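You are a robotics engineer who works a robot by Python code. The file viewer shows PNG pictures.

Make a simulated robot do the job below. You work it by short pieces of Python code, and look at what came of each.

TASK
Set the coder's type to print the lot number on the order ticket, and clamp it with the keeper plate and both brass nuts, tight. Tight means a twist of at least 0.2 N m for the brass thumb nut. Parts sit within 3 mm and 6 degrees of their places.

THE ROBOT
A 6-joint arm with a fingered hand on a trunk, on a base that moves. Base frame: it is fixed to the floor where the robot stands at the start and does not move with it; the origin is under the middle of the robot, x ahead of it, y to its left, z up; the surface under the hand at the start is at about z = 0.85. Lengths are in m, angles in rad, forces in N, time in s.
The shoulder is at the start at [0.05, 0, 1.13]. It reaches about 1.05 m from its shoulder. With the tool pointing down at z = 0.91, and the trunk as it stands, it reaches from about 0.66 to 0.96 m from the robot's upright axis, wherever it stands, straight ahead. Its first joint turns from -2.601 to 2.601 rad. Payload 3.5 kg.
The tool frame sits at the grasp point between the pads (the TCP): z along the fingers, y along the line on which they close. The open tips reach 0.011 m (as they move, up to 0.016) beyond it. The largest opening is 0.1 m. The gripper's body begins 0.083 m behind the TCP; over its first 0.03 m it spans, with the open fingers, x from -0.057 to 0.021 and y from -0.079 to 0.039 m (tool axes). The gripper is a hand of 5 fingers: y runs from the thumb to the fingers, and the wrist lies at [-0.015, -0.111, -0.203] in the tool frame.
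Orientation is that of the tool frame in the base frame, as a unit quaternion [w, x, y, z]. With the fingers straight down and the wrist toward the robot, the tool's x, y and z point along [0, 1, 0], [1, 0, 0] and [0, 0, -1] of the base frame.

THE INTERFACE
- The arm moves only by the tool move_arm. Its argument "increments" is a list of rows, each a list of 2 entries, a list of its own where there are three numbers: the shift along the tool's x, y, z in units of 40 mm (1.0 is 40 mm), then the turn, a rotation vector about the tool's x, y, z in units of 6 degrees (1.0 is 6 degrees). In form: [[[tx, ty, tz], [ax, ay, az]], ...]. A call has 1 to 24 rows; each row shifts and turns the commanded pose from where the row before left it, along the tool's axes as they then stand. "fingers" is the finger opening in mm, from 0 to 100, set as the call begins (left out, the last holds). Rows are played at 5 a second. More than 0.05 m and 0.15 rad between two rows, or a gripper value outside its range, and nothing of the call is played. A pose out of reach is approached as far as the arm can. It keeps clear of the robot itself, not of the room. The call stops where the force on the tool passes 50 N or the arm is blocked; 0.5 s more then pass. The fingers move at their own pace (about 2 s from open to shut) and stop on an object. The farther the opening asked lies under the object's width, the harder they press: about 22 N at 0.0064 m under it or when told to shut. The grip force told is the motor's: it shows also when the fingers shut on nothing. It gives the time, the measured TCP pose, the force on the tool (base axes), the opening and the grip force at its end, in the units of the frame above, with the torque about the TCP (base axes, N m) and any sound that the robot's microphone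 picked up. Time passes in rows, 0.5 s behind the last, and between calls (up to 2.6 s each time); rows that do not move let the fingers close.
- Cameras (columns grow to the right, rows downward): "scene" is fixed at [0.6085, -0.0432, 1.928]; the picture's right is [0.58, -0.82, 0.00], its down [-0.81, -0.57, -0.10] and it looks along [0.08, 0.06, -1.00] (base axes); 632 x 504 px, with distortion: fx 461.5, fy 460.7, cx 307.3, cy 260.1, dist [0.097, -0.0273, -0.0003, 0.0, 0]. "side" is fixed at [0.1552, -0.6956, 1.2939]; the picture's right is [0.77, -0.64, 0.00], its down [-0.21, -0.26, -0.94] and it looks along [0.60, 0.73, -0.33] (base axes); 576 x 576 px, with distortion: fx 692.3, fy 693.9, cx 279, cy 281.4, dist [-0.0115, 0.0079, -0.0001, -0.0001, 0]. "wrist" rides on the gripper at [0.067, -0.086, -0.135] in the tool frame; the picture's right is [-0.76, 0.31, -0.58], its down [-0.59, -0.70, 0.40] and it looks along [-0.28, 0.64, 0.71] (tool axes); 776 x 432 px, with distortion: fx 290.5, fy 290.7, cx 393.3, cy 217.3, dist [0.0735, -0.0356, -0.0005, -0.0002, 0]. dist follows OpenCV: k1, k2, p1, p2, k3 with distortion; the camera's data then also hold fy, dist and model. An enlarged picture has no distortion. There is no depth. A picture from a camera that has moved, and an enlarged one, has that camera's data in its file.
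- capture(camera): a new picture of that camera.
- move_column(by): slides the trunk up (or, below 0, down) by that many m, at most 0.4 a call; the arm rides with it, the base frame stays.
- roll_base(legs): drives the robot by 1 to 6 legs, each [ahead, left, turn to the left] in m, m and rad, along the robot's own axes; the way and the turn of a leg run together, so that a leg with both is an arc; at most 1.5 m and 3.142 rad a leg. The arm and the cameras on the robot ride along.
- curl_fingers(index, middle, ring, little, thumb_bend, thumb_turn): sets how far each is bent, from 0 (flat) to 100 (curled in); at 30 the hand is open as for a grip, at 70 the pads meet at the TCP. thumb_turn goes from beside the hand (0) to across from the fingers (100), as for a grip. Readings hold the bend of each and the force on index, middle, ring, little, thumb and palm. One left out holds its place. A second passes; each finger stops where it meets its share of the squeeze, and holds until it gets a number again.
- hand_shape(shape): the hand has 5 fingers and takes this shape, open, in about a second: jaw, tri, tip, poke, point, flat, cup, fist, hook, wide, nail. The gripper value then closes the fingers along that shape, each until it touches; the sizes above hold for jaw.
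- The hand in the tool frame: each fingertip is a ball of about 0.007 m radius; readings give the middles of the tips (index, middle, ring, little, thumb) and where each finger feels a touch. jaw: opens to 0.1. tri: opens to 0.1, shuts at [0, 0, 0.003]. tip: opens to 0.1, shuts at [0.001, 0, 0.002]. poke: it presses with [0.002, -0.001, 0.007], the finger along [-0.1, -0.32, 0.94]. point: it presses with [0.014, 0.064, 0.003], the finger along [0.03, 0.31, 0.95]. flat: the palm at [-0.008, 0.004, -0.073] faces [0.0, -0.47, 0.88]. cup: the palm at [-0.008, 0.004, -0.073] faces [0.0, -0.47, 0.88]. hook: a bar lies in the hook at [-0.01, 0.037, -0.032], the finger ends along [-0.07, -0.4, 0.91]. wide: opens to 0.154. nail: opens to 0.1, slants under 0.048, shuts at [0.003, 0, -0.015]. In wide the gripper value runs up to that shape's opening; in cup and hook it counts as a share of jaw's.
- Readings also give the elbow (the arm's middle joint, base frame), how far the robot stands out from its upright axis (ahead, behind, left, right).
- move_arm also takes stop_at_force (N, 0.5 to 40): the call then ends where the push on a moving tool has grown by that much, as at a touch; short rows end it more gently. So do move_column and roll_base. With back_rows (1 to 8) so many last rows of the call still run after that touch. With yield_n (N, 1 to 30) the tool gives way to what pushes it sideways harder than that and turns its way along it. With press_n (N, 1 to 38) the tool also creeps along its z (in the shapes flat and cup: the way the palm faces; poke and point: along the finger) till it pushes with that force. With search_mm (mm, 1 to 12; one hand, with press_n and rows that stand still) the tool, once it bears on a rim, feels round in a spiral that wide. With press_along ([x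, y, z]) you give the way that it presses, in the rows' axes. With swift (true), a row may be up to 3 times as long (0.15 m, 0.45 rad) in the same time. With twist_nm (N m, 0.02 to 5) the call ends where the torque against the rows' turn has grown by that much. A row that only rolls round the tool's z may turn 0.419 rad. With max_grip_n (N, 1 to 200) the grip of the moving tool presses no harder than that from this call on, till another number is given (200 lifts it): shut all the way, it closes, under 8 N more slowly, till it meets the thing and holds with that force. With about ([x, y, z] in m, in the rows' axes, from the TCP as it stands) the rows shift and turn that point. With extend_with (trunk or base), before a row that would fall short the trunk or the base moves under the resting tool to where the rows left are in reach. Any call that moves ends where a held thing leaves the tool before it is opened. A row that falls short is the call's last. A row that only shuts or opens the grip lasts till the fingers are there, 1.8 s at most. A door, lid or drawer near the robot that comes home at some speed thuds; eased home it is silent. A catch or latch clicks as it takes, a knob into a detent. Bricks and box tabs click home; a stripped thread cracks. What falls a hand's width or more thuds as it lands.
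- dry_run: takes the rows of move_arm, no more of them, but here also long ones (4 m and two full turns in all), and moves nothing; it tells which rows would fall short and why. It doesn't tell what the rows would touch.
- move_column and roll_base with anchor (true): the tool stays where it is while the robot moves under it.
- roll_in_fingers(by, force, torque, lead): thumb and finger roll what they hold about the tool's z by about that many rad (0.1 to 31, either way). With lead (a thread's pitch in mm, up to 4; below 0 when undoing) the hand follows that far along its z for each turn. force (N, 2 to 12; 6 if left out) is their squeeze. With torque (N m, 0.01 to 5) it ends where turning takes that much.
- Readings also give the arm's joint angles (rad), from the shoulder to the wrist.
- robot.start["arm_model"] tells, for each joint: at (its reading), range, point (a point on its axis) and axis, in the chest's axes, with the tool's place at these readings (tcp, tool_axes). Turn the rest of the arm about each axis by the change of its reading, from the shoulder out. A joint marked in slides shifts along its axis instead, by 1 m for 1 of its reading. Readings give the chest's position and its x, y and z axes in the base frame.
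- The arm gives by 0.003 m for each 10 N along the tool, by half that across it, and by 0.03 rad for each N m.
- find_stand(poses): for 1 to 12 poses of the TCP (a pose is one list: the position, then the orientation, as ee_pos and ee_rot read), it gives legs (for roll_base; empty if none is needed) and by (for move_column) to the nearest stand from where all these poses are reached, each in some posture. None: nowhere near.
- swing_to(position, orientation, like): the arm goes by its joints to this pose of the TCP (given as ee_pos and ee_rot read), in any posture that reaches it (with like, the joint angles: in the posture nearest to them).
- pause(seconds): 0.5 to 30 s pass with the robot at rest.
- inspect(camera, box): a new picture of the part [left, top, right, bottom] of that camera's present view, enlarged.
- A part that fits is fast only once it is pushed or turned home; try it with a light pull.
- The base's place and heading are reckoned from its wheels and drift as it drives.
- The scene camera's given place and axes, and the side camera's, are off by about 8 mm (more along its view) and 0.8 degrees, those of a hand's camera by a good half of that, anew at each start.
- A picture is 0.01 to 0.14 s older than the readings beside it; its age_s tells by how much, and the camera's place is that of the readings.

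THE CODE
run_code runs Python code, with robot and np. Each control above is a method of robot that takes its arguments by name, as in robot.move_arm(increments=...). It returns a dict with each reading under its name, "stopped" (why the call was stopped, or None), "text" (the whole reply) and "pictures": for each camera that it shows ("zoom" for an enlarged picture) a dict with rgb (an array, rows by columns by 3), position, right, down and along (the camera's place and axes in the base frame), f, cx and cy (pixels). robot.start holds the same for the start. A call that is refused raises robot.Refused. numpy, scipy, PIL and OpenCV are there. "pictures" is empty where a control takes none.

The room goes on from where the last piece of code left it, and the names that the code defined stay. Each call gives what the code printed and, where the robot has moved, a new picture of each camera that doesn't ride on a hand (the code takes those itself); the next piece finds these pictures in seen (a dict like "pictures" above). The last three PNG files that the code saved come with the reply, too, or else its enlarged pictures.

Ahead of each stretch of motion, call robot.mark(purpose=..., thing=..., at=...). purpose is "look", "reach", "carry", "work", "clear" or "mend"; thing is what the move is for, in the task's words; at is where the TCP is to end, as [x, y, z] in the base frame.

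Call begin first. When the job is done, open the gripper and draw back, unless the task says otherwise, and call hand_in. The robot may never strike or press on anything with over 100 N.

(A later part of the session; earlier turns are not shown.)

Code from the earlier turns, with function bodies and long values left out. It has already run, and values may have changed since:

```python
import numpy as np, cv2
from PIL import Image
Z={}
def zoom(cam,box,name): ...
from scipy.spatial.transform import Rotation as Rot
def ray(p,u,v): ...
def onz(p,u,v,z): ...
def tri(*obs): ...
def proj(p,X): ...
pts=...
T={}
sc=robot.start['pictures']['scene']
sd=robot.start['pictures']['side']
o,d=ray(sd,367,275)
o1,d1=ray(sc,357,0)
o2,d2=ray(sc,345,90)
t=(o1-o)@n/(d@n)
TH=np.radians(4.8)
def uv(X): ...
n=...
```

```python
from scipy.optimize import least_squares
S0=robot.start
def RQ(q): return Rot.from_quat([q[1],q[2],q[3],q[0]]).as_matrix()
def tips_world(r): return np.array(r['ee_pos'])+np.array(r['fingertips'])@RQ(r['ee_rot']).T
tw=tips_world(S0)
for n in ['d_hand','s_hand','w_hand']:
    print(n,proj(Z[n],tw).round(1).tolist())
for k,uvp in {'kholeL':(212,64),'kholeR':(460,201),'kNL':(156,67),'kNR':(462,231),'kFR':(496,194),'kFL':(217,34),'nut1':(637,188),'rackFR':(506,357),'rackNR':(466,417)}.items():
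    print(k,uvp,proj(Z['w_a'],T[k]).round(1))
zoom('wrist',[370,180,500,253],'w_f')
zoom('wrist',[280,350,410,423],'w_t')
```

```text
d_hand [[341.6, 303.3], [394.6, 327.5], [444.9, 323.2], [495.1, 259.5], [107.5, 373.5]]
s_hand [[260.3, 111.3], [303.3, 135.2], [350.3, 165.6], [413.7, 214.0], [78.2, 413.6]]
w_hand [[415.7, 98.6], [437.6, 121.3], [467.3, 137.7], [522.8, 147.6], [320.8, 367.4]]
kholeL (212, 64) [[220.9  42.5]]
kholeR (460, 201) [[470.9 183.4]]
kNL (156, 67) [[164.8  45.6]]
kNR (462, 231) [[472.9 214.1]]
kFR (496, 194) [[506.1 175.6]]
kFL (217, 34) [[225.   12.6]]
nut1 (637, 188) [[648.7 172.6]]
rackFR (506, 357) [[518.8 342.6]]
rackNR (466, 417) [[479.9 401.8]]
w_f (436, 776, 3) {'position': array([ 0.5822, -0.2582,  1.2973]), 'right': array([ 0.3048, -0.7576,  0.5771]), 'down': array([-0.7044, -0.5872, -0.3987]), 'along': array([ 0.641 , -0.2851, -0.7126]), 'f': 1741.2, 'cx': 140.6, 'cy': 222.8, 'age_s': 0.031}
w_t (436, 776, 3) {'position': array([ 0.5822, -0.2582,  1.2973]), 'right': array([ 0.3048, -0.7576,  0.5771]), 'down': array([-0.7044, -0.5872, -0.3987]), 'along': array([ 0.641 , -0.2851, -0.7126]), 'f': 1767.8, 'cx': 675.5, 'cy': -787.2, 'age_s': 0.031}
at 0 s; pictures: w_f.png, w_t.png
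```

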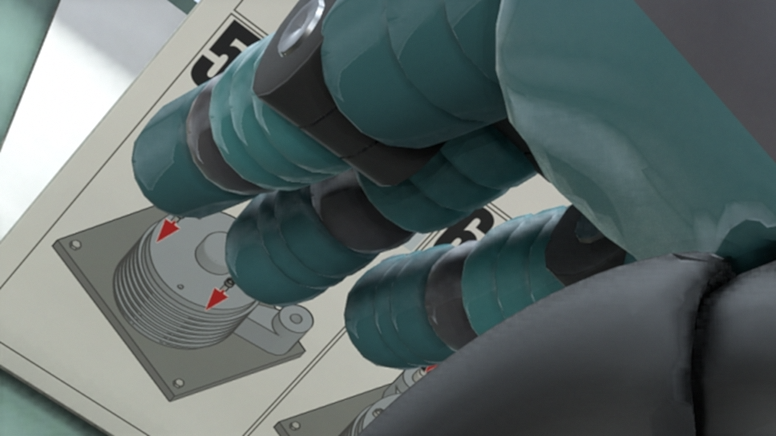

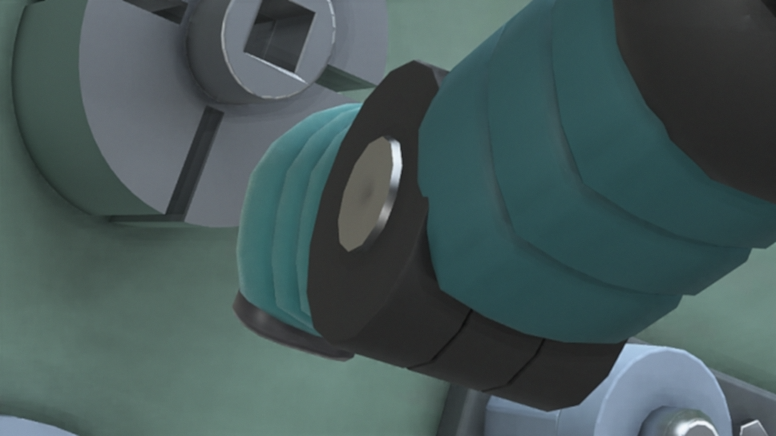

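```python
CAM={'s':'scene','d':'side','w':'wrist'}
OBS=[]   # (picname, key or xyz, u, v, sigma_px)
STAND={} # picname -> stand id (odometry frame of the readings)
for k,(a,b) in pts.items():
    s=3 if k in('K','2','5','7') else 1.2
    OBS.append((a[0],k,a[1],a[2],s));OBS.append((b[0],k,b[1],b[2],s))
for k,uvp in {'kholeL':(212,64),'kholeR':(460,201),'kNL':(156,67),'kNR':(462,231),'kFR':(496,194),'kFL':(217,34),'nut1':(637,188),'rackFR':(506,357),'rackNR':(466,417)}.items():
    OBS.append(('w_a',k,*uvp,1.0))
OBS.append(('w0','boltFR',56,391,1.0))
for i,uvp in {0:(327,283),1:(383,304),2:(433,301),3:(486,237),4:(99,354)}.items(): OBS.append(('d_hand',tw[i],*uvp,3))
for i,uvp in {0:(283,99),4:(95,409)}.items(): OBS.append(('s_hand',tw[i],*uvp,4))
for i,uvp in {0:(191,160),1:(281,249),2:(399,313)}.items(): OBS.append(('w_f',tw[i],*uvp,8))
OBS.append(('w_t',tw[4],338,235,20))
CP={'scene':np.zeros(6),'side':np.zeros(6),'wrist':np.zeros(6)}
SO={0:np.zeros(3)}   # odometry frame -> world (start) frame: dx,dy,dtheta about SPIV
SPIV={0:np.zeros(3)}
SSIG={}
def o2w(X,st,so=None):
    so=SO[st] if so is None else so
    R=Rot.from_rotvec([0,0,so[2]]).as_matrix()
    return (np.array(X)-SPIV[st])@R.T+SPIV[st]+[so[0],so[1],0]
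def w2o(X,st):
    so=SO[st];R=Rot.from_rotvec([0,0,so[2]]).as_matrix()
    return (np.array(X)-SPIV[st]-[so[0],so[1],0])@R+SPIV[st]
def cor(name,cp=None,so=None):
    p=Z[name];c=CAM[name[0]];x=(CP if cp is None else cp)[c]
    R=np.stack([p['right'],p['down'],p['along']],1)
    U,_,Vt=np.linalg.svd(R);R=U@Vt
    pos=p['position']+R@x[:3];R=R@Rot.from_rotvec(x[3:]).as_matrix()
    if c=='wrist':
        st=STAND.get(name,0);s=(SO if so is None else so)[st]
        pos=o2w(pos,st,s);R=Rot.from_rotvec([0,0,s[2]]).as_matrix()@R
    q={k:v for k,v in p.items() if k!='rgb'}
    q.update(position=pos,right=R[:,0],down=R[:,1],along=R[:,2]);return q
LEVEL=[['boltFL','boltNL','boltFR','boltNR'],['studLtop','studRtop'],['pockNL','pockFL','pockNR','pockFR'],['kholeL','kholeR','kNL','kNR','kFR','kFL'],['rackFR','rackNR'],['K','2','5','7'],['brassNL','brassNR','brassFR'],['tickTL','tickTR']]
def BA(verbose=True):
    keys=sorted({o[1] for o in OBS if isinstance(o[1],str)})
    sts=[s for s in SO if s!=0]
    x0=np.concatenate([CP['scene'],CP['side'],CP['wrist']]+[SO[s] for s in sts]+[T[k] for k in keys])
    names=sorted({o[0] for o in OBS})
    def unpack(x):
        cp={'scene':x[:6],'side':x[6:12],'wrist':x[12:18]}
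        so={0:np.zeros(3)};so.update({s:x[18+3*i:21+3*i] for i,s in enumerate(sts)})
        n=18+3*len(sts)
        return cp,so,{k:x[n+3*i:n+3*i+3] for i,k in enumerate(keys)}
    def res(x,det=False):
        cp,so,P=unpack(x);cams={n:cor(n,cp,so) for n in names};r=[]
        for o in OBS:
            if isinstance(o[1],str): X=P[o[1]]
            else: st=STAND.get(o[0],0);X=o2w(o[1],st,so[st])
            r.extend((proj(cams[o[0]],X)[0]-[o[2],o[3]])/o[4])
        if det: return np.array(r).reshape(-1,2)
        for c,s in (('scene',1),('side',1),('wrist',.55)):
            r.extend(cp[c]/(s*np.array([.006,.006,.01,.01,.01,.01])))
        for s in sts: r.extend(so[s]/SSIG[s])
        for g in LEVEL:
            g=[k for k in g if k in P]
            if len(g)>1:
                z=np.array([P[k][2] for k in g]);r.extend((z-z.mean())/0.0002)
        return np.array(r)
    s=least_squares(res,x0,loss='soft_l1',f_scale=2,x_scale=0.001)
    cp,so,P=unpack(s.x);CP.update(cp);SO.update(so);T.update(P)
    if verbose:
        for c in cp: print(c,cp[c])
        print('stands',so)
        d=res(s.x,True)
        print('rms',np.sqrt((d**2).mean()))
        for o,e in zip(OBS,d):
            if np.abs(e).max()>2: print('  big',o[0],o[1],(e*o[4]).round(1))
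BA()
for k in T: print(k,T[k],uv(T[k]))
```

```text
scene [ 0.0043  0.0025  0.018  -0.0054 -0.0063  0.0021]
side [-0.001  -0.0011 -0.0037 -0.0114  0.0045  0.0034]
wrist [ 0.0032 -0.0007  0.0001  0.0047  0.0062 -0.0004]
stands {0: array([0., 0., 0.])}
rms 0.5812557465706844
  big s_ticket tickBL [ 6.  -1.2]
boltFL [0.5391 0.0069 0.8712] [ 0.5378 -0.0382  0.8712]
boltNL [0.4617 0.0008 0.8712] [ 0.4602 -0.0379  0.8712]
boltFR [ 0.5558 -0.2     0.8712] [ 0.5371 -0.2458  0.8712]
boltNR [ 0.4783 -0.2062  0.8711] [ 0.4594 -0.2455  0.8711]
studLtop [ 0.498  -0.0225  0.9008] [ 0.4944 -0.0641  0.9008]
studRtop [ 0.5106 -0.1775  0.9008] [ 0.494  -0.2196  0.9008]
brassNL [ 0.4746 -0.0109  0.8805] [ 0.472  -0.0506  0.8805]
brassNR [ 0.49   -0.1933  0.8806] [ 0.4721 -0.2336  0.8806]
brassFR [ 0.533  -0.1897  0.8805] [ 0.5152 -0.2336  0.8805]
pockNL [ 0.4876 -0.052   0.8774] [ 0.4815 -0.0926  0.8774]
pockFL [ 0.5125 -0.0499  0.8775] [ 0.5065 -0.0926  0.8775]
pockNR [ 0.495  -0.1509  0.8775] [ 0.4807 -0.1918  0.8775]
pockFR [ 0.5199 -0.1484  0.8775] [ 0.5057 -0.1914  0.8775]
K [0.6653 0.0077 0.8945] [ 0.6636 -0.048   0.8945]
2 [ 0.6711 -0.0678  0.8945] [ 0.6631 -0.1237  0.8945]
5 [ 0.6805 -0.1806  0.8945] [ 0.663  -0.2369  0.8945]
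7 [ 0.6841 -0.2185  0.8945] [ 0.6634 -0.275   0.8945]
rackFR [ 0.7076 -0.2484  0.8659] [ 0.6843 -0.3068  0.8659]
rackNR [ 0.6644 -0.2523  0.866 ] [ 0.641 -0.307  0.866]
kholeL [ 0.7707 -0.0005  0.8704] [ 0.768  -0.0649  0.8704]
kholeR [ 0.7834 -0.1555  0.8704] [ 0.7677 -0.2205  0.8704]
kNL [0.7503 0.0115 0.8704] [ 0.7486 -0.0513  0.8704]
kNR [ 0.7651 -0.1711  0.8704] [ 0.7481 -0.2346  0.8704]
kFR [ 0.804  -0.168   0.8704] [ 0.7871 -0.2347  0.8704]
kFL [0.7892 0.0142 0.8704] [ 0.7876 -0.0519  0.8704]
nut1 [ 0.8896 -0.2445  0.862 ] [ 0.866  -0.3181  0.862 ]
tickTL [0.8306 0.4598 1.115 ] [0.8661 0.3887 1.115 ]
tickTR [0.8565 0.0628 1.115 ] [ 0.8587 -0.0091  1.115 ]
tickBL [0.6871 0.45   0.8468] [0.7224 0.391  0.8468]
at 0 s; pictures: none, as the robot has not moved
```

```python
d=T['studLtop']-T['studRtop']; print(np.degrees(np.arctan2(-d[0],d[1])))
d=T['kholeL']-T['kholeR']; print(np.degrees(np.arctan2(-d[0],d[1])))
d=T['boltFL']+T['boltNL']-T['boltFR']-T['boltNR']; print(np.degrees(np.arctan2(-d[0],d[1])))
d=T['K']-T['7']; print(np.degrees(np.arctan2(-d[0],d[1])))
zoom('side',[315,360,411,456],'d_7')
zoom('side',[140,385,236,481],'d_pock')
zoom('scene',[265,322,345,386],'s_pock')
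```

```text
4.6532347669307
4.671571083112861
4.594210191556646
4.750480947453687
d_7 (576, 576, 3) {'position': array([ 0.1552, -0.6956,  1.2939]), 'right': array([ 0.7721, -0.6355,  0.    ]), 'down': array([-0.2108, -0.2561, -0.9434]), 'along': array([ 0.5995,  0.7284, -0.3317]), 'f': 4147.9, 'cx': -215.9, 'cy': -469.7, 'age_s': 0.043}
d_pock (576, 576, 3) {'position': array([ 0.1552, -0.6956,  1.2939]), 'right': array([ 0.7721, -0.6355,  0.    ]), 'down': array([-0.2108, -0.2561, -0.9434]), 'along': array([ 0.5995,  0.7284, -0.3317]), 'f': 4147.9, 'cx': 833.7, 'cy': -619.3, 'age_s': 0.043}
s_pock (504, 632, 3) {'position': array([ 0.6085, -0.0432,  1.928 ]), 'right': array([ 0.5753, -0.818 ,  0.    ]), 'down': array([-0.8141, -0.5726, -0.0965]), 'along': array([ 0.079 ,  0.0555, -0.9953]), 'f': 3653.3, 'cx': 334.1, 'cy': -488.5, 'age_s': 0.036}
at 0 s; pictures: d_7.png, d_pock.png, s_pock.png
```

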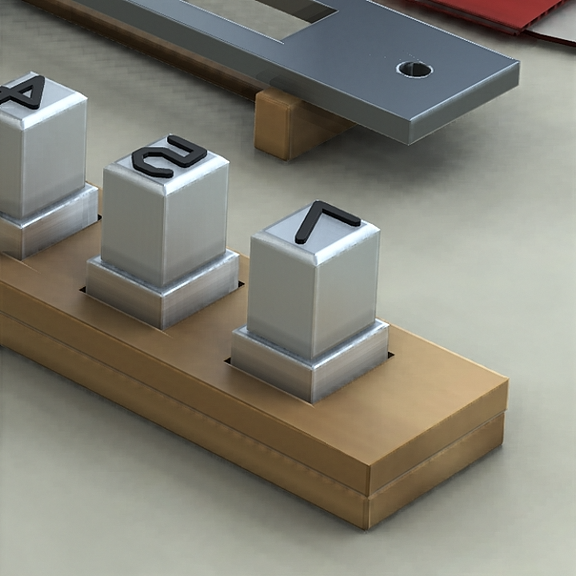

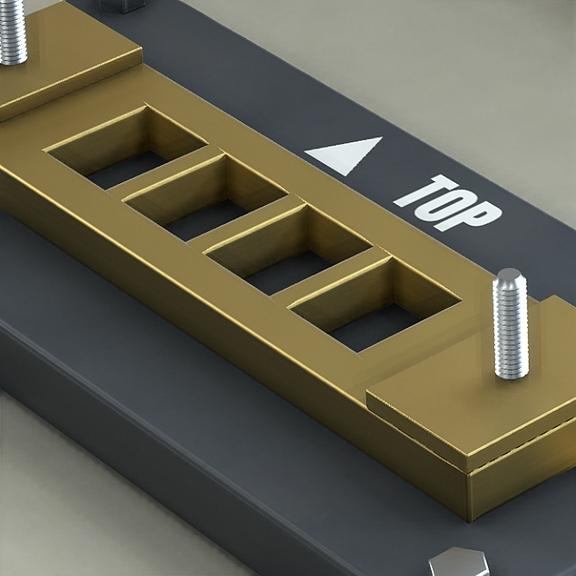

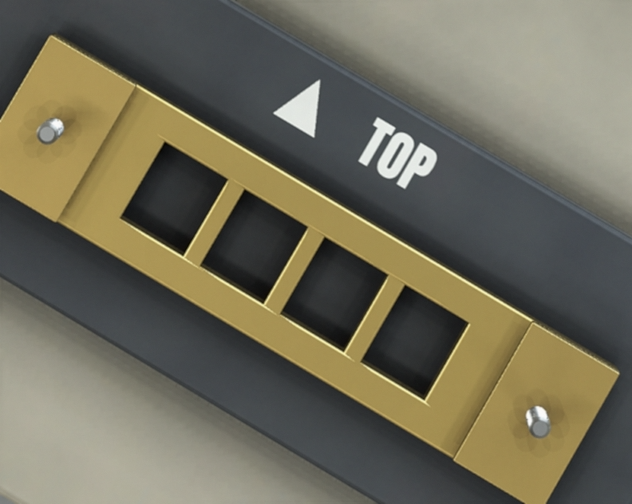

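```python
TH=np.radians(4.66)
U=np.array([np.cos(TH),np.sin(TH),0]);V=np.array([-np.sin(TH),np.cos(TH),0]);W=np.array([0,0,1.])
def xyz(u,v,z): return u*U+v*V+z*W
def zat(c,px,X):
    o,d=ray(c,*px); t=((X[:2]-o[:2])@d[:2])/(d[:2]@d[:2]); return (o+t*d)[2]
c=cor('d_7')
zr=T['rackFR'][2]
so=[onz(c,*p,zr) for p in [(224,361),(311,405),(395,354)]]
print('socket7',[uv(x) for x in so])
so5=[onz(c,*p,zr) for p in [(79,290),(163,331),(245,283)]]
print('socket5',[uv(x) for x in so5])
b=[onz(c,*p,zr) for p in [(231,361),(311,403),(388,354)]];print('base',[uv(x) for x in b])
print('shoulder z',zat(c,(311,372),b[1]),zat(c,(231,332),b[0]),zat(c,(389,324),b[2]))
zs=zat(c,(311,372),b[1])
bb=[onz(c,*p,zs) for p in [(247,329),(312,362),(376,323)]];print('body',[uv(x) for x in bb])
print('top z',zat(c,(315,266),bb[1]),zat(c,(250,236),bb[0]),zat(c,(381,230),bb[2]))
print('rack bottom',zat(c,(368,529),onz(c,370,464,zr)))
print('keeper bottom',zat(c,(410,145),onz(c,410,119,T['kNR'][2])))
c=cor('d_pock');zp=T['pockNL'][2]
for p in [(44,151),(146,105),(104,189),(211,142),(122,200),(289,193),(203,254),(376,247),(286,306),(359,352),(463,299),(392,257)]: print(p,uv(onz(c,*p,zp)))
print('floor',zat(c,(390,302),onz(c,392,257,zp)))
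print('studR base',uv(onz(c,512,372,T['brassNR'][2])))
for k in ['studLtop','studRtop','K','2','5','7','kholeL','kholeR']: print(k,uv(T[k]))
```

```text
socket7 [array([ 0.6504, -0.2629,  0.8659]), array([ 0.65  , -0.2848,  0.8659]), array([ 0.6762, -0.2847,  0.8659])]
socket5 [array([ 0.6503, -0.225 ,  0.8659]), array([ 0.6504, -0.2472,  0.8659]), array([ 0.6763, -0.2467,  0.8659])]
base [array([ 0.6513, -0.2638,  0.8659]), array([ 0.6505, -0.2844,  0.8659]), array([ 0.6752, -0.2838,  0.8659])]
shoulder z 0.8727368186693654 0.8723942099860007 0.8726361361344244
body [array([ 0.6538, -0.2655,  0.8727]), array([ 0.6533, -0.282 ,  0.8727]), array([ 0.6735, -0.2817,  0.8727])]
top z 0.8937135728251946 0.893303680274532 0.8933550861132709
rack bottom 0.8517538370533786
keeper bottom 0.8640764672119621
(44, 151) [ 0.4816 -0.0918  0.8774]
(146, 105) [ 0.5062 -0.0912  0.8774]
(104, 189) [ 0.4817 -0.1118  0.8774]
(211, 142) [ 0.5069 -0.1119  0.8774]
(122, 200) [ 0.4818 -0.1175  0.8774]
(289, 193) [ 0.5061 -0.1379  0.8774]
(203, 254) [ 0.4814 -0.144   0.8774]
(376, 247) [ 0.506  -0.1648  0.8774]
(286, 306) [ 0.4817 -0.169   0.8774]
(359, 352) [ 0.4819 -0.1902  0.8774]
(463, 299) [ 0.5063 -0.1899  0.8774]
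(392, 257) [ 0.5059 -0.1696  0.8774]
floor 0.8677770147763533
studR base [ 0.4943 -0.218   0.8806]
studLtop [ 0.4945 -0.0629  0.9008]
studRtop [ 0.4945 -0.2184  0.9008]
K [ 0.6637 -0.0464  0.8945]
2 [ 0.6634 -0.1221  0.8945]
5 [ 0.6635 -0.2353  0.8945]
7 [ 0.6641 -0.2733  0.8945]
kholeL [ 0.7682 -0.0631  0.8704]
kholeR [ 0.7682 -0.2187  0.8704]
at 0 s; pictures: none, as the robot has not moved
```

```python
def Rtool(yaw):  # fingers down, tool y along heading yaw
    y=np.array([np.cos(yaw),np.sin(yaw),0]);z=np.array([0,0,-1.]);return np.stack([np.cross(y,z),y,z],1)
def QR(R):
    q=Rot.from_matrix(R).as_quat();return [float(q[3]),float(q[0]),float(q[1]),float(q[2])]
LAST={'r':S0}
def upd(r,show=True):
    LAST['r']=r
    if show:
        R=RQ(r['ee_rot'])
        print('t',r['time_s'],'stop',r['stopped'],'| pos',np.array(r['ee_pos']),'uv',uv(r['ee_pos']),'rot err',np.degrees(Rot.from_matrix(R@Rtool(TH).T).as_rotvec()).round(2),'| F',r['ft_force'],'M',r['wrist_torque'],'open',r['opening'],'grip',r['gripper_force'],'ff',r['finger forces'])
    return r
def cur(): r=LAST['r'];return np.array(r['ee_pos']),RQ(r['ee_rot'])
def rows_of(poses,start=None):
    p,R=cur() if start is None else start;out=[]
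    for q,Q in poses:
        out.append([list(map(float,R.T@(q-p)/0.04)),list(map(float,Rot.from_matrix(R.T@Q).as_rotvec()/np.radians(6)))]);p,R=q,Q
    return out
def path(way,R1=None,n=None,vmax=0.04,blend=0.03,rspan=(0,1),start=None):
    p0,R0=cur() if start is None else start;R1=R0 if R1 is None else R1
    P=[p0]+[np.array(w,float) for w in way];D=[P[0]]
    for i in range(1,len(P)-1):
        a,b,c=P[i-1],P[i],P[i+1]
        la,lc=np.linalg.norm(a-b),np.linalg.norm(c-b)
        s=b+(a-b)/la*min(blend,la*(1 if i==1 else .5)*.7);e=b+(c-b)/lc*min(blend,lc*(1 if i==len(P)-2 else .5)*.7)
        for t in np.linspace(0,1,12): D.append((1-t)**2*s+2*t*(1-t)*b+t*t*e)
    D.append(P[-1]);D=np.array(D);L=np.r_[0,np.cumsum(np.linalg.norm(np.diff(D,axis=0),axis=1))]
    rv=Rot.from_matrix(R0.T@R1).as_rotvec()
    if n is None: n=int(np.clip(np.ceil(max(L[-1]/vmax,np.linalg.norm(rv)/0.11/(rspan[1]-rspan[0]))*1.35)+1,2,24))
    t=(np.arange(n)+.5)/n;w=np.minimum(1,np.minimum(t,1-t)/.25*.85+.15);s=np.cumsum(w)/w.sum()
    out=[]
    for f in s:
        q=np.array([np.interp(f*L[-1],L,D[:,k]) for k in range(3)])
        g=np.clip((f-rspan[0])/(rspan[1]-rspan[0]),0,1)
        out.append((q,R0@Rot.from_rotvec(rv*g).as_matrix()))
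    return out
def go(way,R1=None,n=None,vmax=0.04,blend=0.03,rspan=(0,1),still=0,**kw):
    rows=rows_of(path(way,R1,n,vmax,blend,rspan))+[[[0,0,0],[0,0,0]]]*still
    return upd(robot.move_arm(increments=rows,**kw))
RT=Rtool(TH)
hovK=xyz(0.6635,-0.0468,0.925)
robot.mark(purpose='reach',thing='type K',at=list(map(float,xyz(0.6635,-0.0468,0.886))))
r=upd(robot.roll_base(legs=[[-0.16,-0.05,0]]))
print(r['text'])
r=upd(robot.hand_shape(shape='tip'))
print(r['text'])
print(robot.dry_run(increments=rows_of(path([hovK+[0,-0.02,0.06],hovK],RT)))['text'])
```

```text
t 1.8 stop None | pos [ 0.5044 -0.3756  1.1616] uv [ 0.4722 -0.4153  1.1616] rot err [ 0.08 -0.08 -4.74] | F [0.3, -0.4, 0.3] M [0.0, 0.0, 0.0] open 0.0999 grip 0.0 ff [0.0, 0.1, 0.0, 0.0, 0.1, 0.1]
time_s: 1.8
ee_pos: [0.5044, -0.3756, 1.1616]
ee_rot: [0.0, 0.708, 0.707, 0.001]
ft_force: [0.3, -0.4, 0.3]
wrist_torque: [0.0, 0.0, 0.0]
opening: 0.0999
gripper_force: 0.0
shape: jaw
bend: [30.0, 30.0, 30.0, 30.0, 30.0, 98.0]
finger forces: [0.0, 0.1, 0.0, 0.0, 0.1, 0.1]
fingertips: [[0.0058, 0.0547, -0.0004], [-0.0114, 0.057, 0.0044], [-0.0275, 0.057, 0.0005], [-0.0432, 0.0527, -0.0206], [0.0002, -0.058, 0.0031]]
joint angles: [0.592, 1.937, 0.0, 0.173, 0.347, -1.389, -0.557]
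elbow: [0.3178, -0.3362, 1.33]
trunk travel left (down, up): [-0.625, 0.085]
robot x, y, heading: [-0.1605, -0.0508, -0.004]
stands out: [0.737, 0.351, 0.31, 0.391]
chest position: [-0.1628, -0.051, 1.1301]
chest axes: [[1.0, -0.0016, 0.001], [0.0016, 1.0, 0.0002], [-0.001, -0.0002, 1.0]]
t 2.6 stop None | pos [ 0.5057 -0.376   1.1619] uv [ 0.4735 -0.4158  1.1619] rot err [ 0.08 -0.08 -4.74] | F [-0.1, -0.4, 0.9] M [0.02, -0.01, -0.03] open 0.0996 grip 0.1 ff [0.0, 0.1, 0.0, 0.0, 0.0, 0.1]
time_s: 2.6
ee_pos: [0.5057, -0.376, 1.1619]
ee_rot: [0.0, 0.708, 0.707, 0.001]
ft_force: [-0.1, -0.4, 0.9]
wrist_torque: [0.02, -0.01, -0.03]
opening: 0.0996
gripper_force: 0.1
shape: tip
bend: [30.0, 87.0, 89.0, 91.0, 29.0, 98.0]
finger forces: [0.0, 0.1, 0.0, 0.0, 0.0, 0.1]
fingertips: [[0.0009, 0.0543, 0.0004], [-0.0089, -0.0093, -0.0257], [-0.0238, -0.0127, -0.0338], [-0.0339, -0.013, -0.0403], [0.0002, -0.058, 0.0031]]
joint angles: [0.59, 1.937, 0.0, 0.173, 0.347, -1.389, -0.557]
elbow: [0.3186, -0.3373, 1.3298]
trunk travel left (down, up): [-0.625, 0.085]
robot x, y, heading: [-0.1601, -0.0506, -0.004]
stands out: [0.731, 0.351, 0.31, 0.391]
chest position: [-0.161, -0.0499, 1.1286]
chest axes: [[1.0, -0.0016, 0.0007], [0.0016, 1.0, 0.0001], [-0.0007, -0.0001, 1.0]]
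every row is in reach
fingertips at the last pose, as now bent (base frame): [[0.72, 0.012, 0.924], [0.657, -0.003, 0.95], [0.653, -0.018, 0.957], [0.654, -0.028, 0.965], [0.607, 0.002, 0.921]]
at 3 s; pictures: scene, side
```

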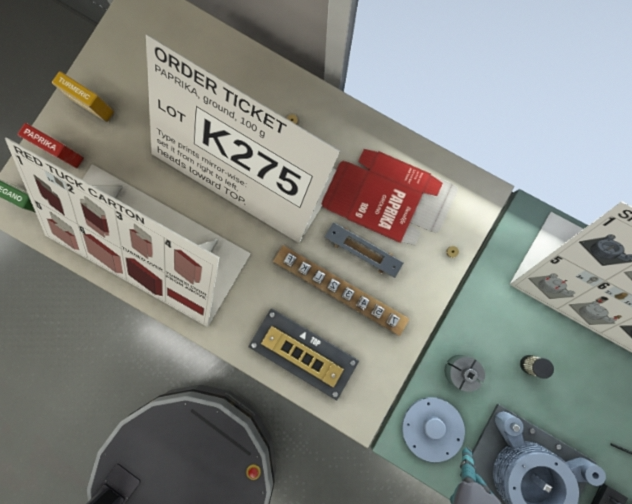

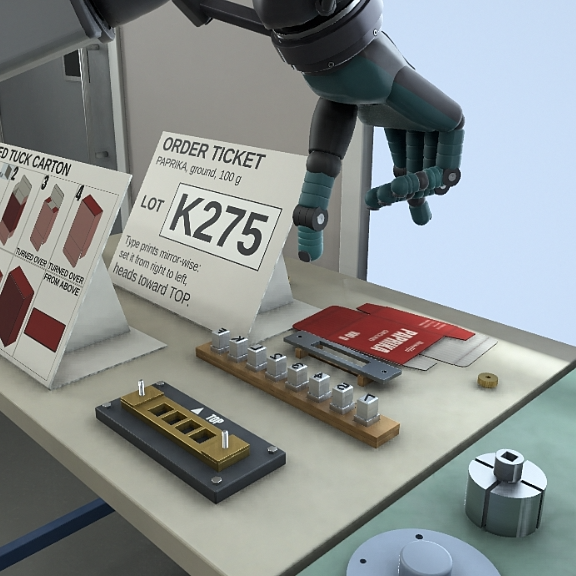

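```python
ST=1; SO[1]=np.zeros(3); SPIV[1]=np.array([-0.16,-0.05,0]); SSIG[1]=np.array([.003,.003,.004])
RD={}
def zoom(cam,box,name,save=True):
    r=robot.inspect(camera=cam,box=[int(b) for b in box])
    p=r['pictures']['zoom']; Z[name]=p; STAND[name]=ST; RD[name]=LAST['r']
    if save: Image.fromarray(p['rgb']).save(name+'.png')
    return p
def cap(cam,name,save=True,k=2):
    r=robot.capture(camera=cam);p=r['pictures'][cam];Z[name]=p;STAND[name]=ST;RD[name]=LAST['r']
    if save: Image.fromarray(p['rgb']).resize((p['rgb'].shape[1]*k,p['rgb'].shape[0]*k),Image.LANCZOS).save(name+'.png')
    return r
r=cap('wrist','w1',save=False); print(r.keys())
zoom('wrist',[0,100,300,400],'w1a',save=False)
zoom('side',[280,170,460,290],'d_h1',save=False)
r=go([hovK+[0,-0.03,0.08],hovK],RT,fingers=38,blend=0.08)
print(r['pictures'].keys()); print(r['fingertips'])
cap('wrist','w2')
zoom('side',[170,260,320,410],'d_h2')
```

```text
dict_keys(['stopped', 'text', 'taken', 'pictures'])
t 7.3 stop None | pos [0.6657 0.0061 0.9246] uv [ 0.664  -0.048   0.9246] rot err [-0.07 -0.25 -0.2 ] | F [-0.5, 0.0, -0.1] M [0.0, 0.0, 0.01] open 0.0361 grip 0.0 ff [0.0, 0.0, 0.1, 0.0, 0.0, 0.1]
dict_keys([])
[[-0.0006, 0.026, 0.0035], [-0.0089, -0.0104, -0.0321], [-0.024, -0.0165, -0.0401], [-0.0338, -0.0152, -0.0479], [0.0, -0.0271, 0.0036]]
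at 7 s; pictures: scene, side, w2.png, d_h2.png
```

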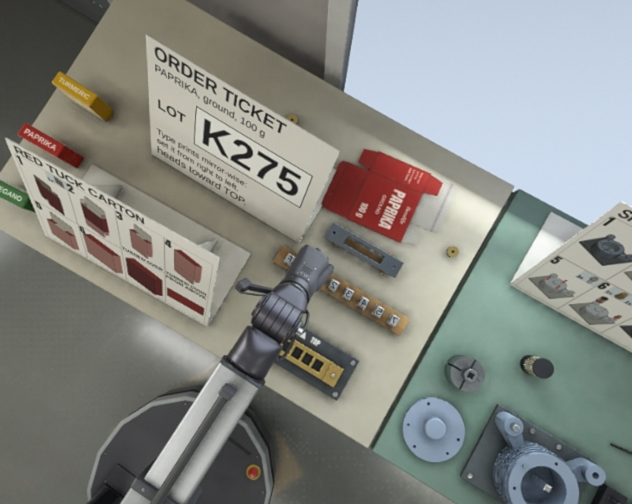

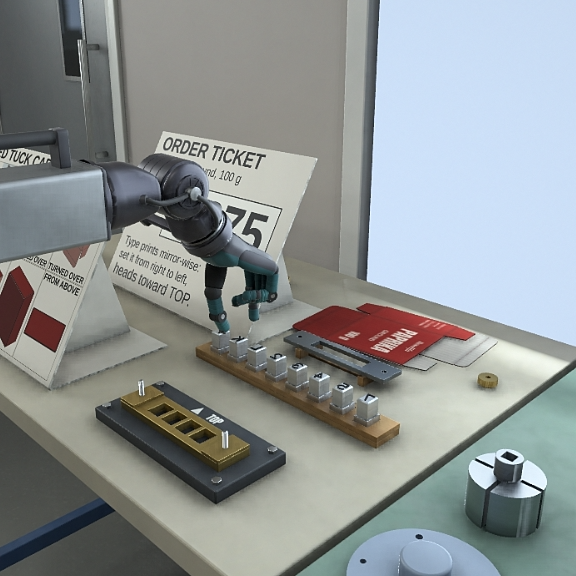

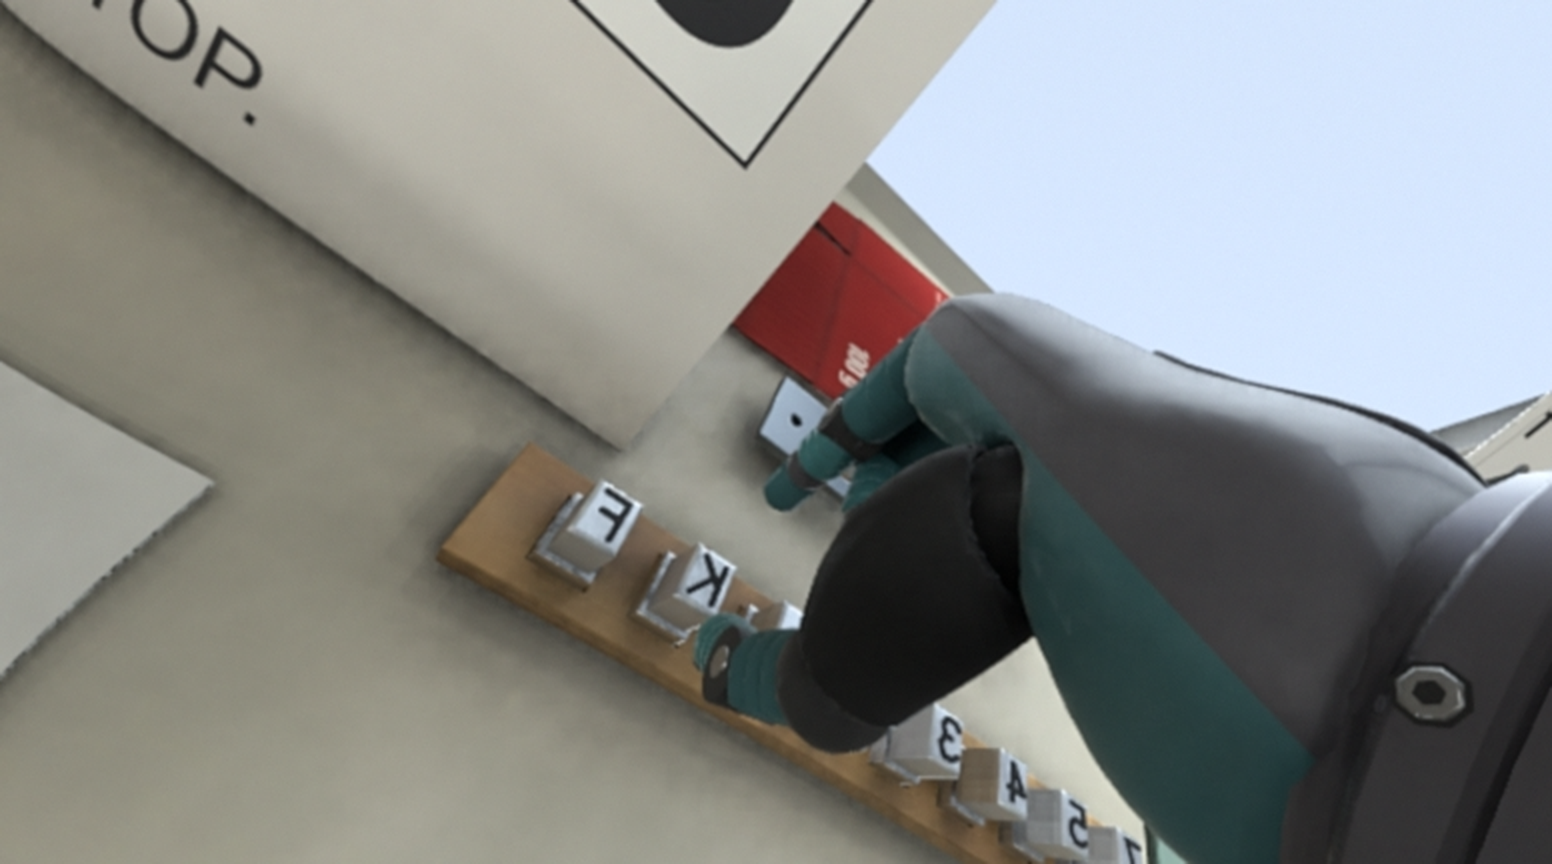

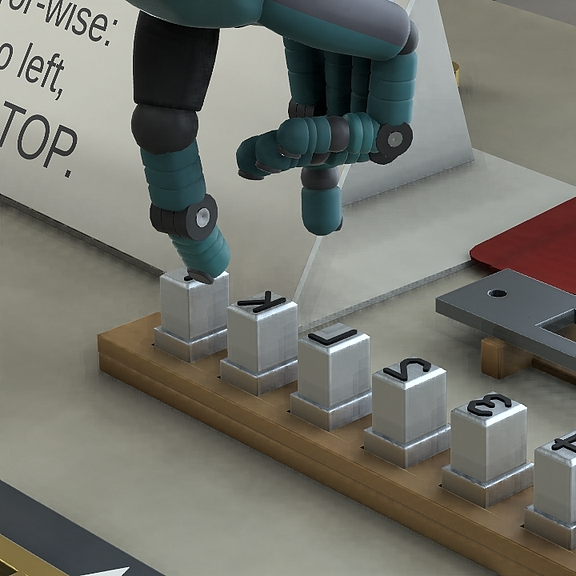

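```python
def box_edges(c,du,dv,z0,z1,R=None):
    # c: xyz of reference (z added), axes U,V,W (optionally turned by R)
    A=np.stack([U,V,W],1) if R is None else R
    cs=[(-1,-1),(1,-1),(1,1),(-1,1)]
    lo=[c+A@np.array([a*du/2,b*dv/2,z0]) for a,b in cs];hi=[c+A@np.array([a*du/2,b*dv/2,z1]) for a,b in cs]
    E=[(hi[i],hi[(i+1)%4]) for i in range(4)]
    if z1!=z0: E+=[(lo[i],lo[(i+1)%4]) for i in range(4)]+[(lo[i],hi[i]) for i in range(4)]
    return E
def type_edges(c,R=None): # c = middle of the foot's bottom
    return box_edges(c,.024,.020,0,.014,R)+box_edges(c,.020,.016,.014,.035,R)
def circ(c,r,n=24,R=np.eye(3)):
    P=[c+r*(np.cos(a)*R[:,0]+np.sin(a)*R[:,1]) for a in np.linspace(0,2*np.pi,n+1)];return list(zip(P[:-1],P[1:]))
def over(name,groups,k=2,tips=True,out=None):
    c=cor(name);im=cv2.resize(Z[name]['rgb'],None,fx=k,fy=k,interpolation=cv2.INTER_CUBIC)
    f=lambda X:tuple(np.round(((proj(c,X)[0]+.5)*k-.5)*16).astype(int).tolist())
    for E,col in groups:
        for a,b in E: cv2.line(im,f(a),f(b),col,1,cv2.LINE_AA,4)
    if tips:
        for t in tips_world(RD[name])[[0,4]]:
            X=o2w(t,STAND[name]);rad=0.007*c['f']/((X-c['position'])@c['along'])*k
            cv2.circle(im,f(X),int(rad*16),(255,0,255),1,cv2.LINE_AA,4)
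    Image.fromarray(im).save((out or name+'_o')+'.png')
def zoom_at(cam,X,name,half,save=False):
    base=cor({'wrist':'wcur','side':'d0','scene':'s0'}[cam]);u,v=proj(base,X)[0]
    hv=half*{'wrist':432/776,'side':1,'scene':504/632}[cam]
    Wd,Hd={'wrist':(776,432),'side':(576,576),'scene':(632,504)}[cam]
    u=np.clip(u,half,Wd-half);v=np.clip(v,hv,Hd-hv)
    return zoom(cam,[round(u-half),round(v-hv),round(u+half),round(v+hv)],name,save)
Z['d0']=sd;Z['s0']=sc
cap('wrist','wcur',save=False)
RACKV={n:-0.2738+0.0378*i for i,n in enumerate('75432LKF')}
rack=lambda n:xyz(0.6632,RACKV[n],0.8586)
RED=(255,0,0);GRN=(0,255,0);YEL=(255,255,0)
zoom_at('wrist',rack('K')+[0,0,0.035],'w2a',110)
zoom_at('side',rack('K')+[0,0,0.045],'d2a',48)
g=[(type_edges(rack('K'))+type_edges(rack('F')),RED)]
over('w2a',g);over('d2a',g)
Image.fromarray(Z['w1a']['rgb']).save('w1a.png')
```

```text
at 7 s; pictures: w2a_o.png, d2a_o.png, w1a.png
```

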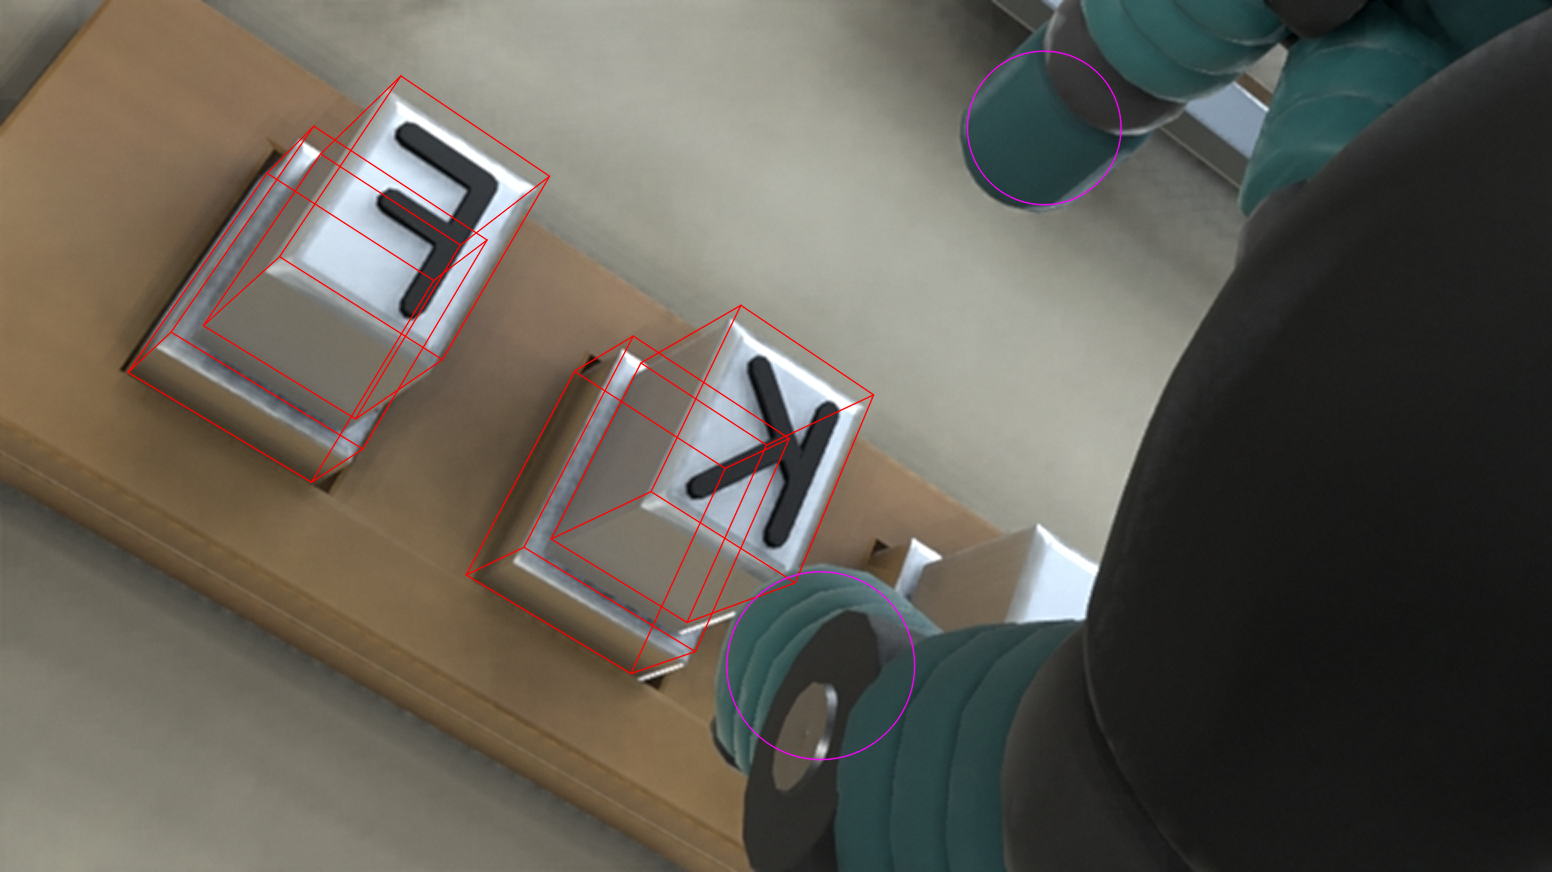

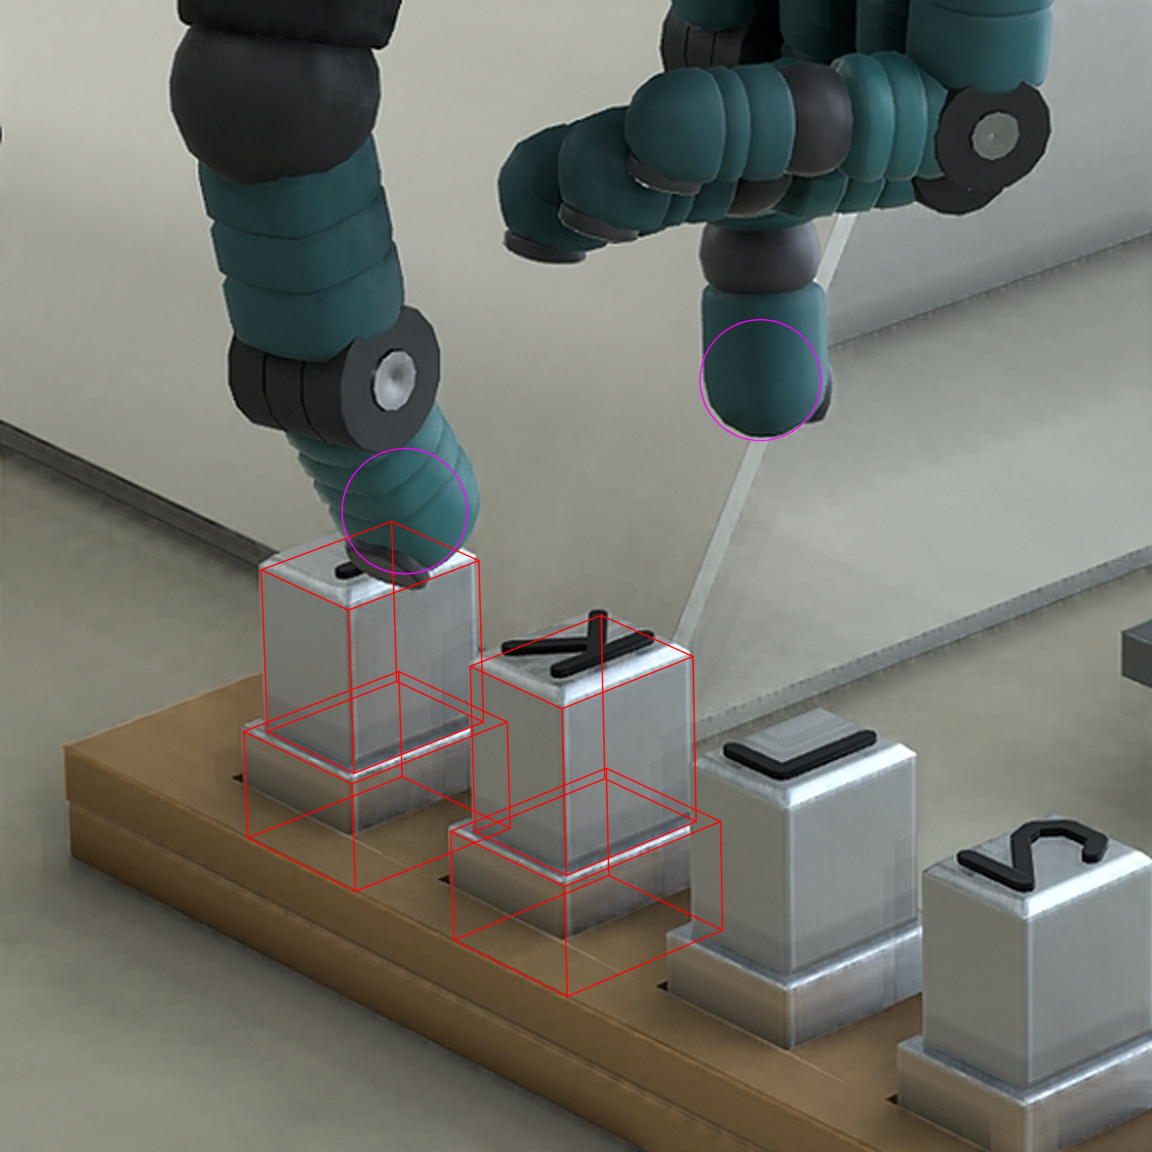

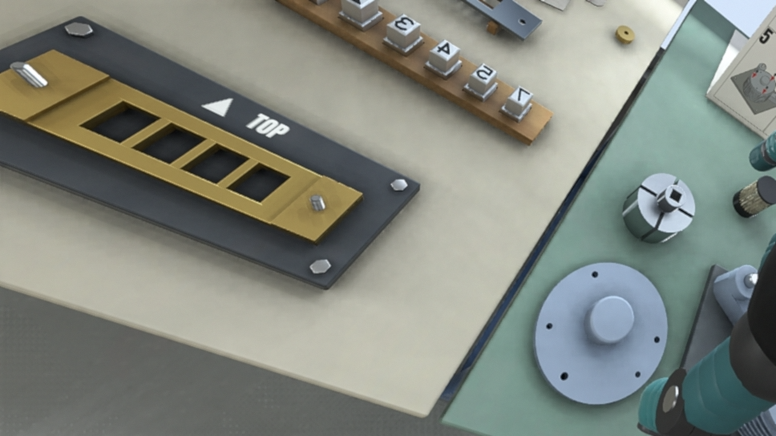

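```python
def h(u,v): return (u+.5)/2-.5,(v+.5)/2-.5
def add(name,key,u,v,s=1.0):
    OBS.append((name,key,u,v,s))
def seed(k):
    ob=[(cor(o[0]),o[2],o[3]) for o in OBS if isinstance(o[1],str) and o[1]==k];T[k]=tri(*ob)[0]
for k,p in dict(boltFL=(79,29),boltFR=(399,184),boltNR=(320,266),pockNL=(80,125),pockFL=(124,100),pockNR=(260,202),pockFR=(290,177),brassNR=(315,240),brassFR=(362,193),rackFR=(552,112),rackNR=(531,139),nut1=(626,33),kholeR=(523,22)).items(): add('w1a',k,*p,1.2)
for k,(a,b,c) in dict(Ka=((760,368),(599,615),(207,190)),Kb=((698,487),(509,646),(181,229)),Kc=((828,413),(648,636),(231,205)),Kd=((775,535),(558,669),(208,243))).items():
    add('w2a',k,*h(*a),1.5);add('d2a',k,*h(*b),1.2);add('s_rackA',k,*c,1.2);seed(k)
for k,(a,c) in dict(Fa=((408,133),(88,121)),Fb=((412,305),(91,174))).items():
    add('w2a',k,*h(*a),1.5);add('s_rackA',k,*c,1.2);seed(k)
LEVEL.append(['Ka','Kb','Kc','Kd','Fa','Fb'])
t2=tips_world(RD['w2a'])
add('w2a',t2[0],*h(1037,133),3);add('d2a',t2[0],*h(765,376),2);add('d2a',t2[4],*h(415,508),3)
add('w2','kholeL',*h(796,420),0.7)
BA()
for k in ['Ka','Kb','Kc','Kd','pockNL','pockFL','pockNR','pockFR','studLtop','studRtop','rackFR','rackNR','kholeL','kholeR']: print(k,uv(T[k]),uv(w2o(T[k],1)))
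```

```text
scene [ 0.0045  0.0048  0.0175 -0.002  -0.0064  0.0023]
side [-0.0013  0.0002 -0.0031 -0.0095  0.0051  0.0025]
wrist [ 0.0038 -0.0009  0.0003  0.0053  0.0054  0.002 ]
stands {0: array([0., 0., 0.]), 1: array([ 0.0025,  0.0016, -0.0005])}
rms 0.5557987375696579
  big s_ticket tickBL [ 6.2 -1.2]
Ka [ 0.6711 -0.0419  0.8957] [ 0.6684 -0.0429  0.8957]
Kb [ 0.658  -0.0412  0.8958] [ 0.6554 -0.0422  0.8958]
Kc [ 0.6711 -0.05    0.8957] [ 0.6685 -0.051   0.8957]
Kd [ 0.6582 -0.0497  0.8957] [ 0.6556 -0.0507  0.8957]
pockNL [ 0.4829 -0.0911  0.8771] [ 0.4803 -0.0922  0.8771]
pockFL [ 0.5077 -0.0909  0.8771] [ 0.5051 -0.092   0.8771]
pockNR [ 0.4823 -0.19    0.8771] [ 0.4797 -0.1911  0.8771]
pockFR [ 0.507  -0.1897  0.8771] [ 0.5045 -0.1907  0.8771]
studLtop [ 0.4955 -0.0625  0.9005] [ 0.4928 -0.0635  0.9005]
studRtop [ 0.4954 -0.218   0.9005] [ 0.4929 -0.219   0.9005]
rackFR [ 0.6861 -0.3046  0.8659] [ 0.6836 -0.3056  0.8659]
rackNR [ 0.6427 -0.3049  0.8659] [ 0.6402 -0.3059  0.8659]
kholeL [ 0.7695 -0.0624  0.8706] [ 0.7669 -0.0633  0.8706]
kholeR [ 0.7692 -0.2183  0.8706] [ 0.7667 -0.2193  0.8706]
at 7 s; pictures: none, as the robot has not moved
```

```python
gK=xyz(0.6625,-0.0466,0.888)
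r=go([gK],RT,n=5)
r=upd(robot.move_arm(increments=[[[0,0,0],[0,0,0]]]*2,fingers=0,max_grip_n=15))
print(r['text'])
cap('wrist','wcur',save=False)
zoom_at('wrist',rack('K')+[0,0,0.025],'w3a',100)
zoom_at('side',rack('K')+[0,0,0.03],'d3a',48)
rack=lambda n:xyz(0.6646,RACKV[n]+0.0012,0.8588)
g=[(type_edges(rack('K')),RED)]
over('w3a',g);over('d3a',g)
```

```text
t 8.7 stop None | pos [0.6634 0.008  0.8882] uv [ 0.6619 -0.0459  0.8882] rot err [-0.33  0.15 -0.04] | F [0.5, 0.1, 0.1] M [0.02, 0.02, -0.02] open 0.0361 grip 0.2 ff [0.0, 0.0, 0.0, 0.0, 0.0, 0.0]
t 10.2 stop None | pos [0.6632 0.008  0.8882] uv [ 0.6617 -0.0459  0.8882] rot err [-0.33  0.15 -0.04] | F [0.3, 0.0, -0.8] M [0.03, 0.01, 0.02] open 0.0202 grip 14.7 ff [4.0, 0.1, 0.0, 0.0, 4.1, 0.0]
time_s: 10.2
ee_pos: [0.6632, 0.008, 0.8882]
ee_rot: [0.001, 0.678, 0.735, -0.003]
ft_force: [0.3, 0.0, -0.8]
mean force: [0.02, 0.08, 0.2]
wrist_torque: [0.03, 0.01, 0.02]
opening: 0.0202
gripper_force: 14.7
shape: tip
bend: [60.0, 92.0, 94.0, 96.0, 65.0, 100.0]
finger forces: [4.0, 0.1, 0.0, 0.0, 4.1, 0.0]
fingertips: [[0.0, 0.0179, 0.0039], [-0.009, -0.0125, -0.0322], [-0.0235, -0.0161, -0.0415], [-0.0342, -0.0156, -0.0495], [-0.0002, -0.0136, 0.0031]]
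touch: [[0.0003, 0.0128, 0.0017], -, -, -, [0.0009, -0.0069, 0.0032]]
joint angles: [-0.054, 1.513, 0.0, 0.188, 0.016, -0.871, -0.035]
elbow: [0.4556, -0.0196, 1.098]
joints allow a turn about the tool's z of: [1.92, -1.571]
trunk travel left (down, up): [-0.625, 0.085]
robot x, y, heading: [-0.1601, -0.0506, -0.004]
stands out: [0.868, 0.351, 0.31, 0.31]
chest position: [-0.1602, -0.0494, 1.1307]
chest axes: [[1.0, -0.0016, 0.0004], [0.0016, 1.0, -0.0007], [-0.0004, 0.0007, 1.0]]
at 10 s; pictures: scene, side, w3a_o.png, d3a_o.png
```

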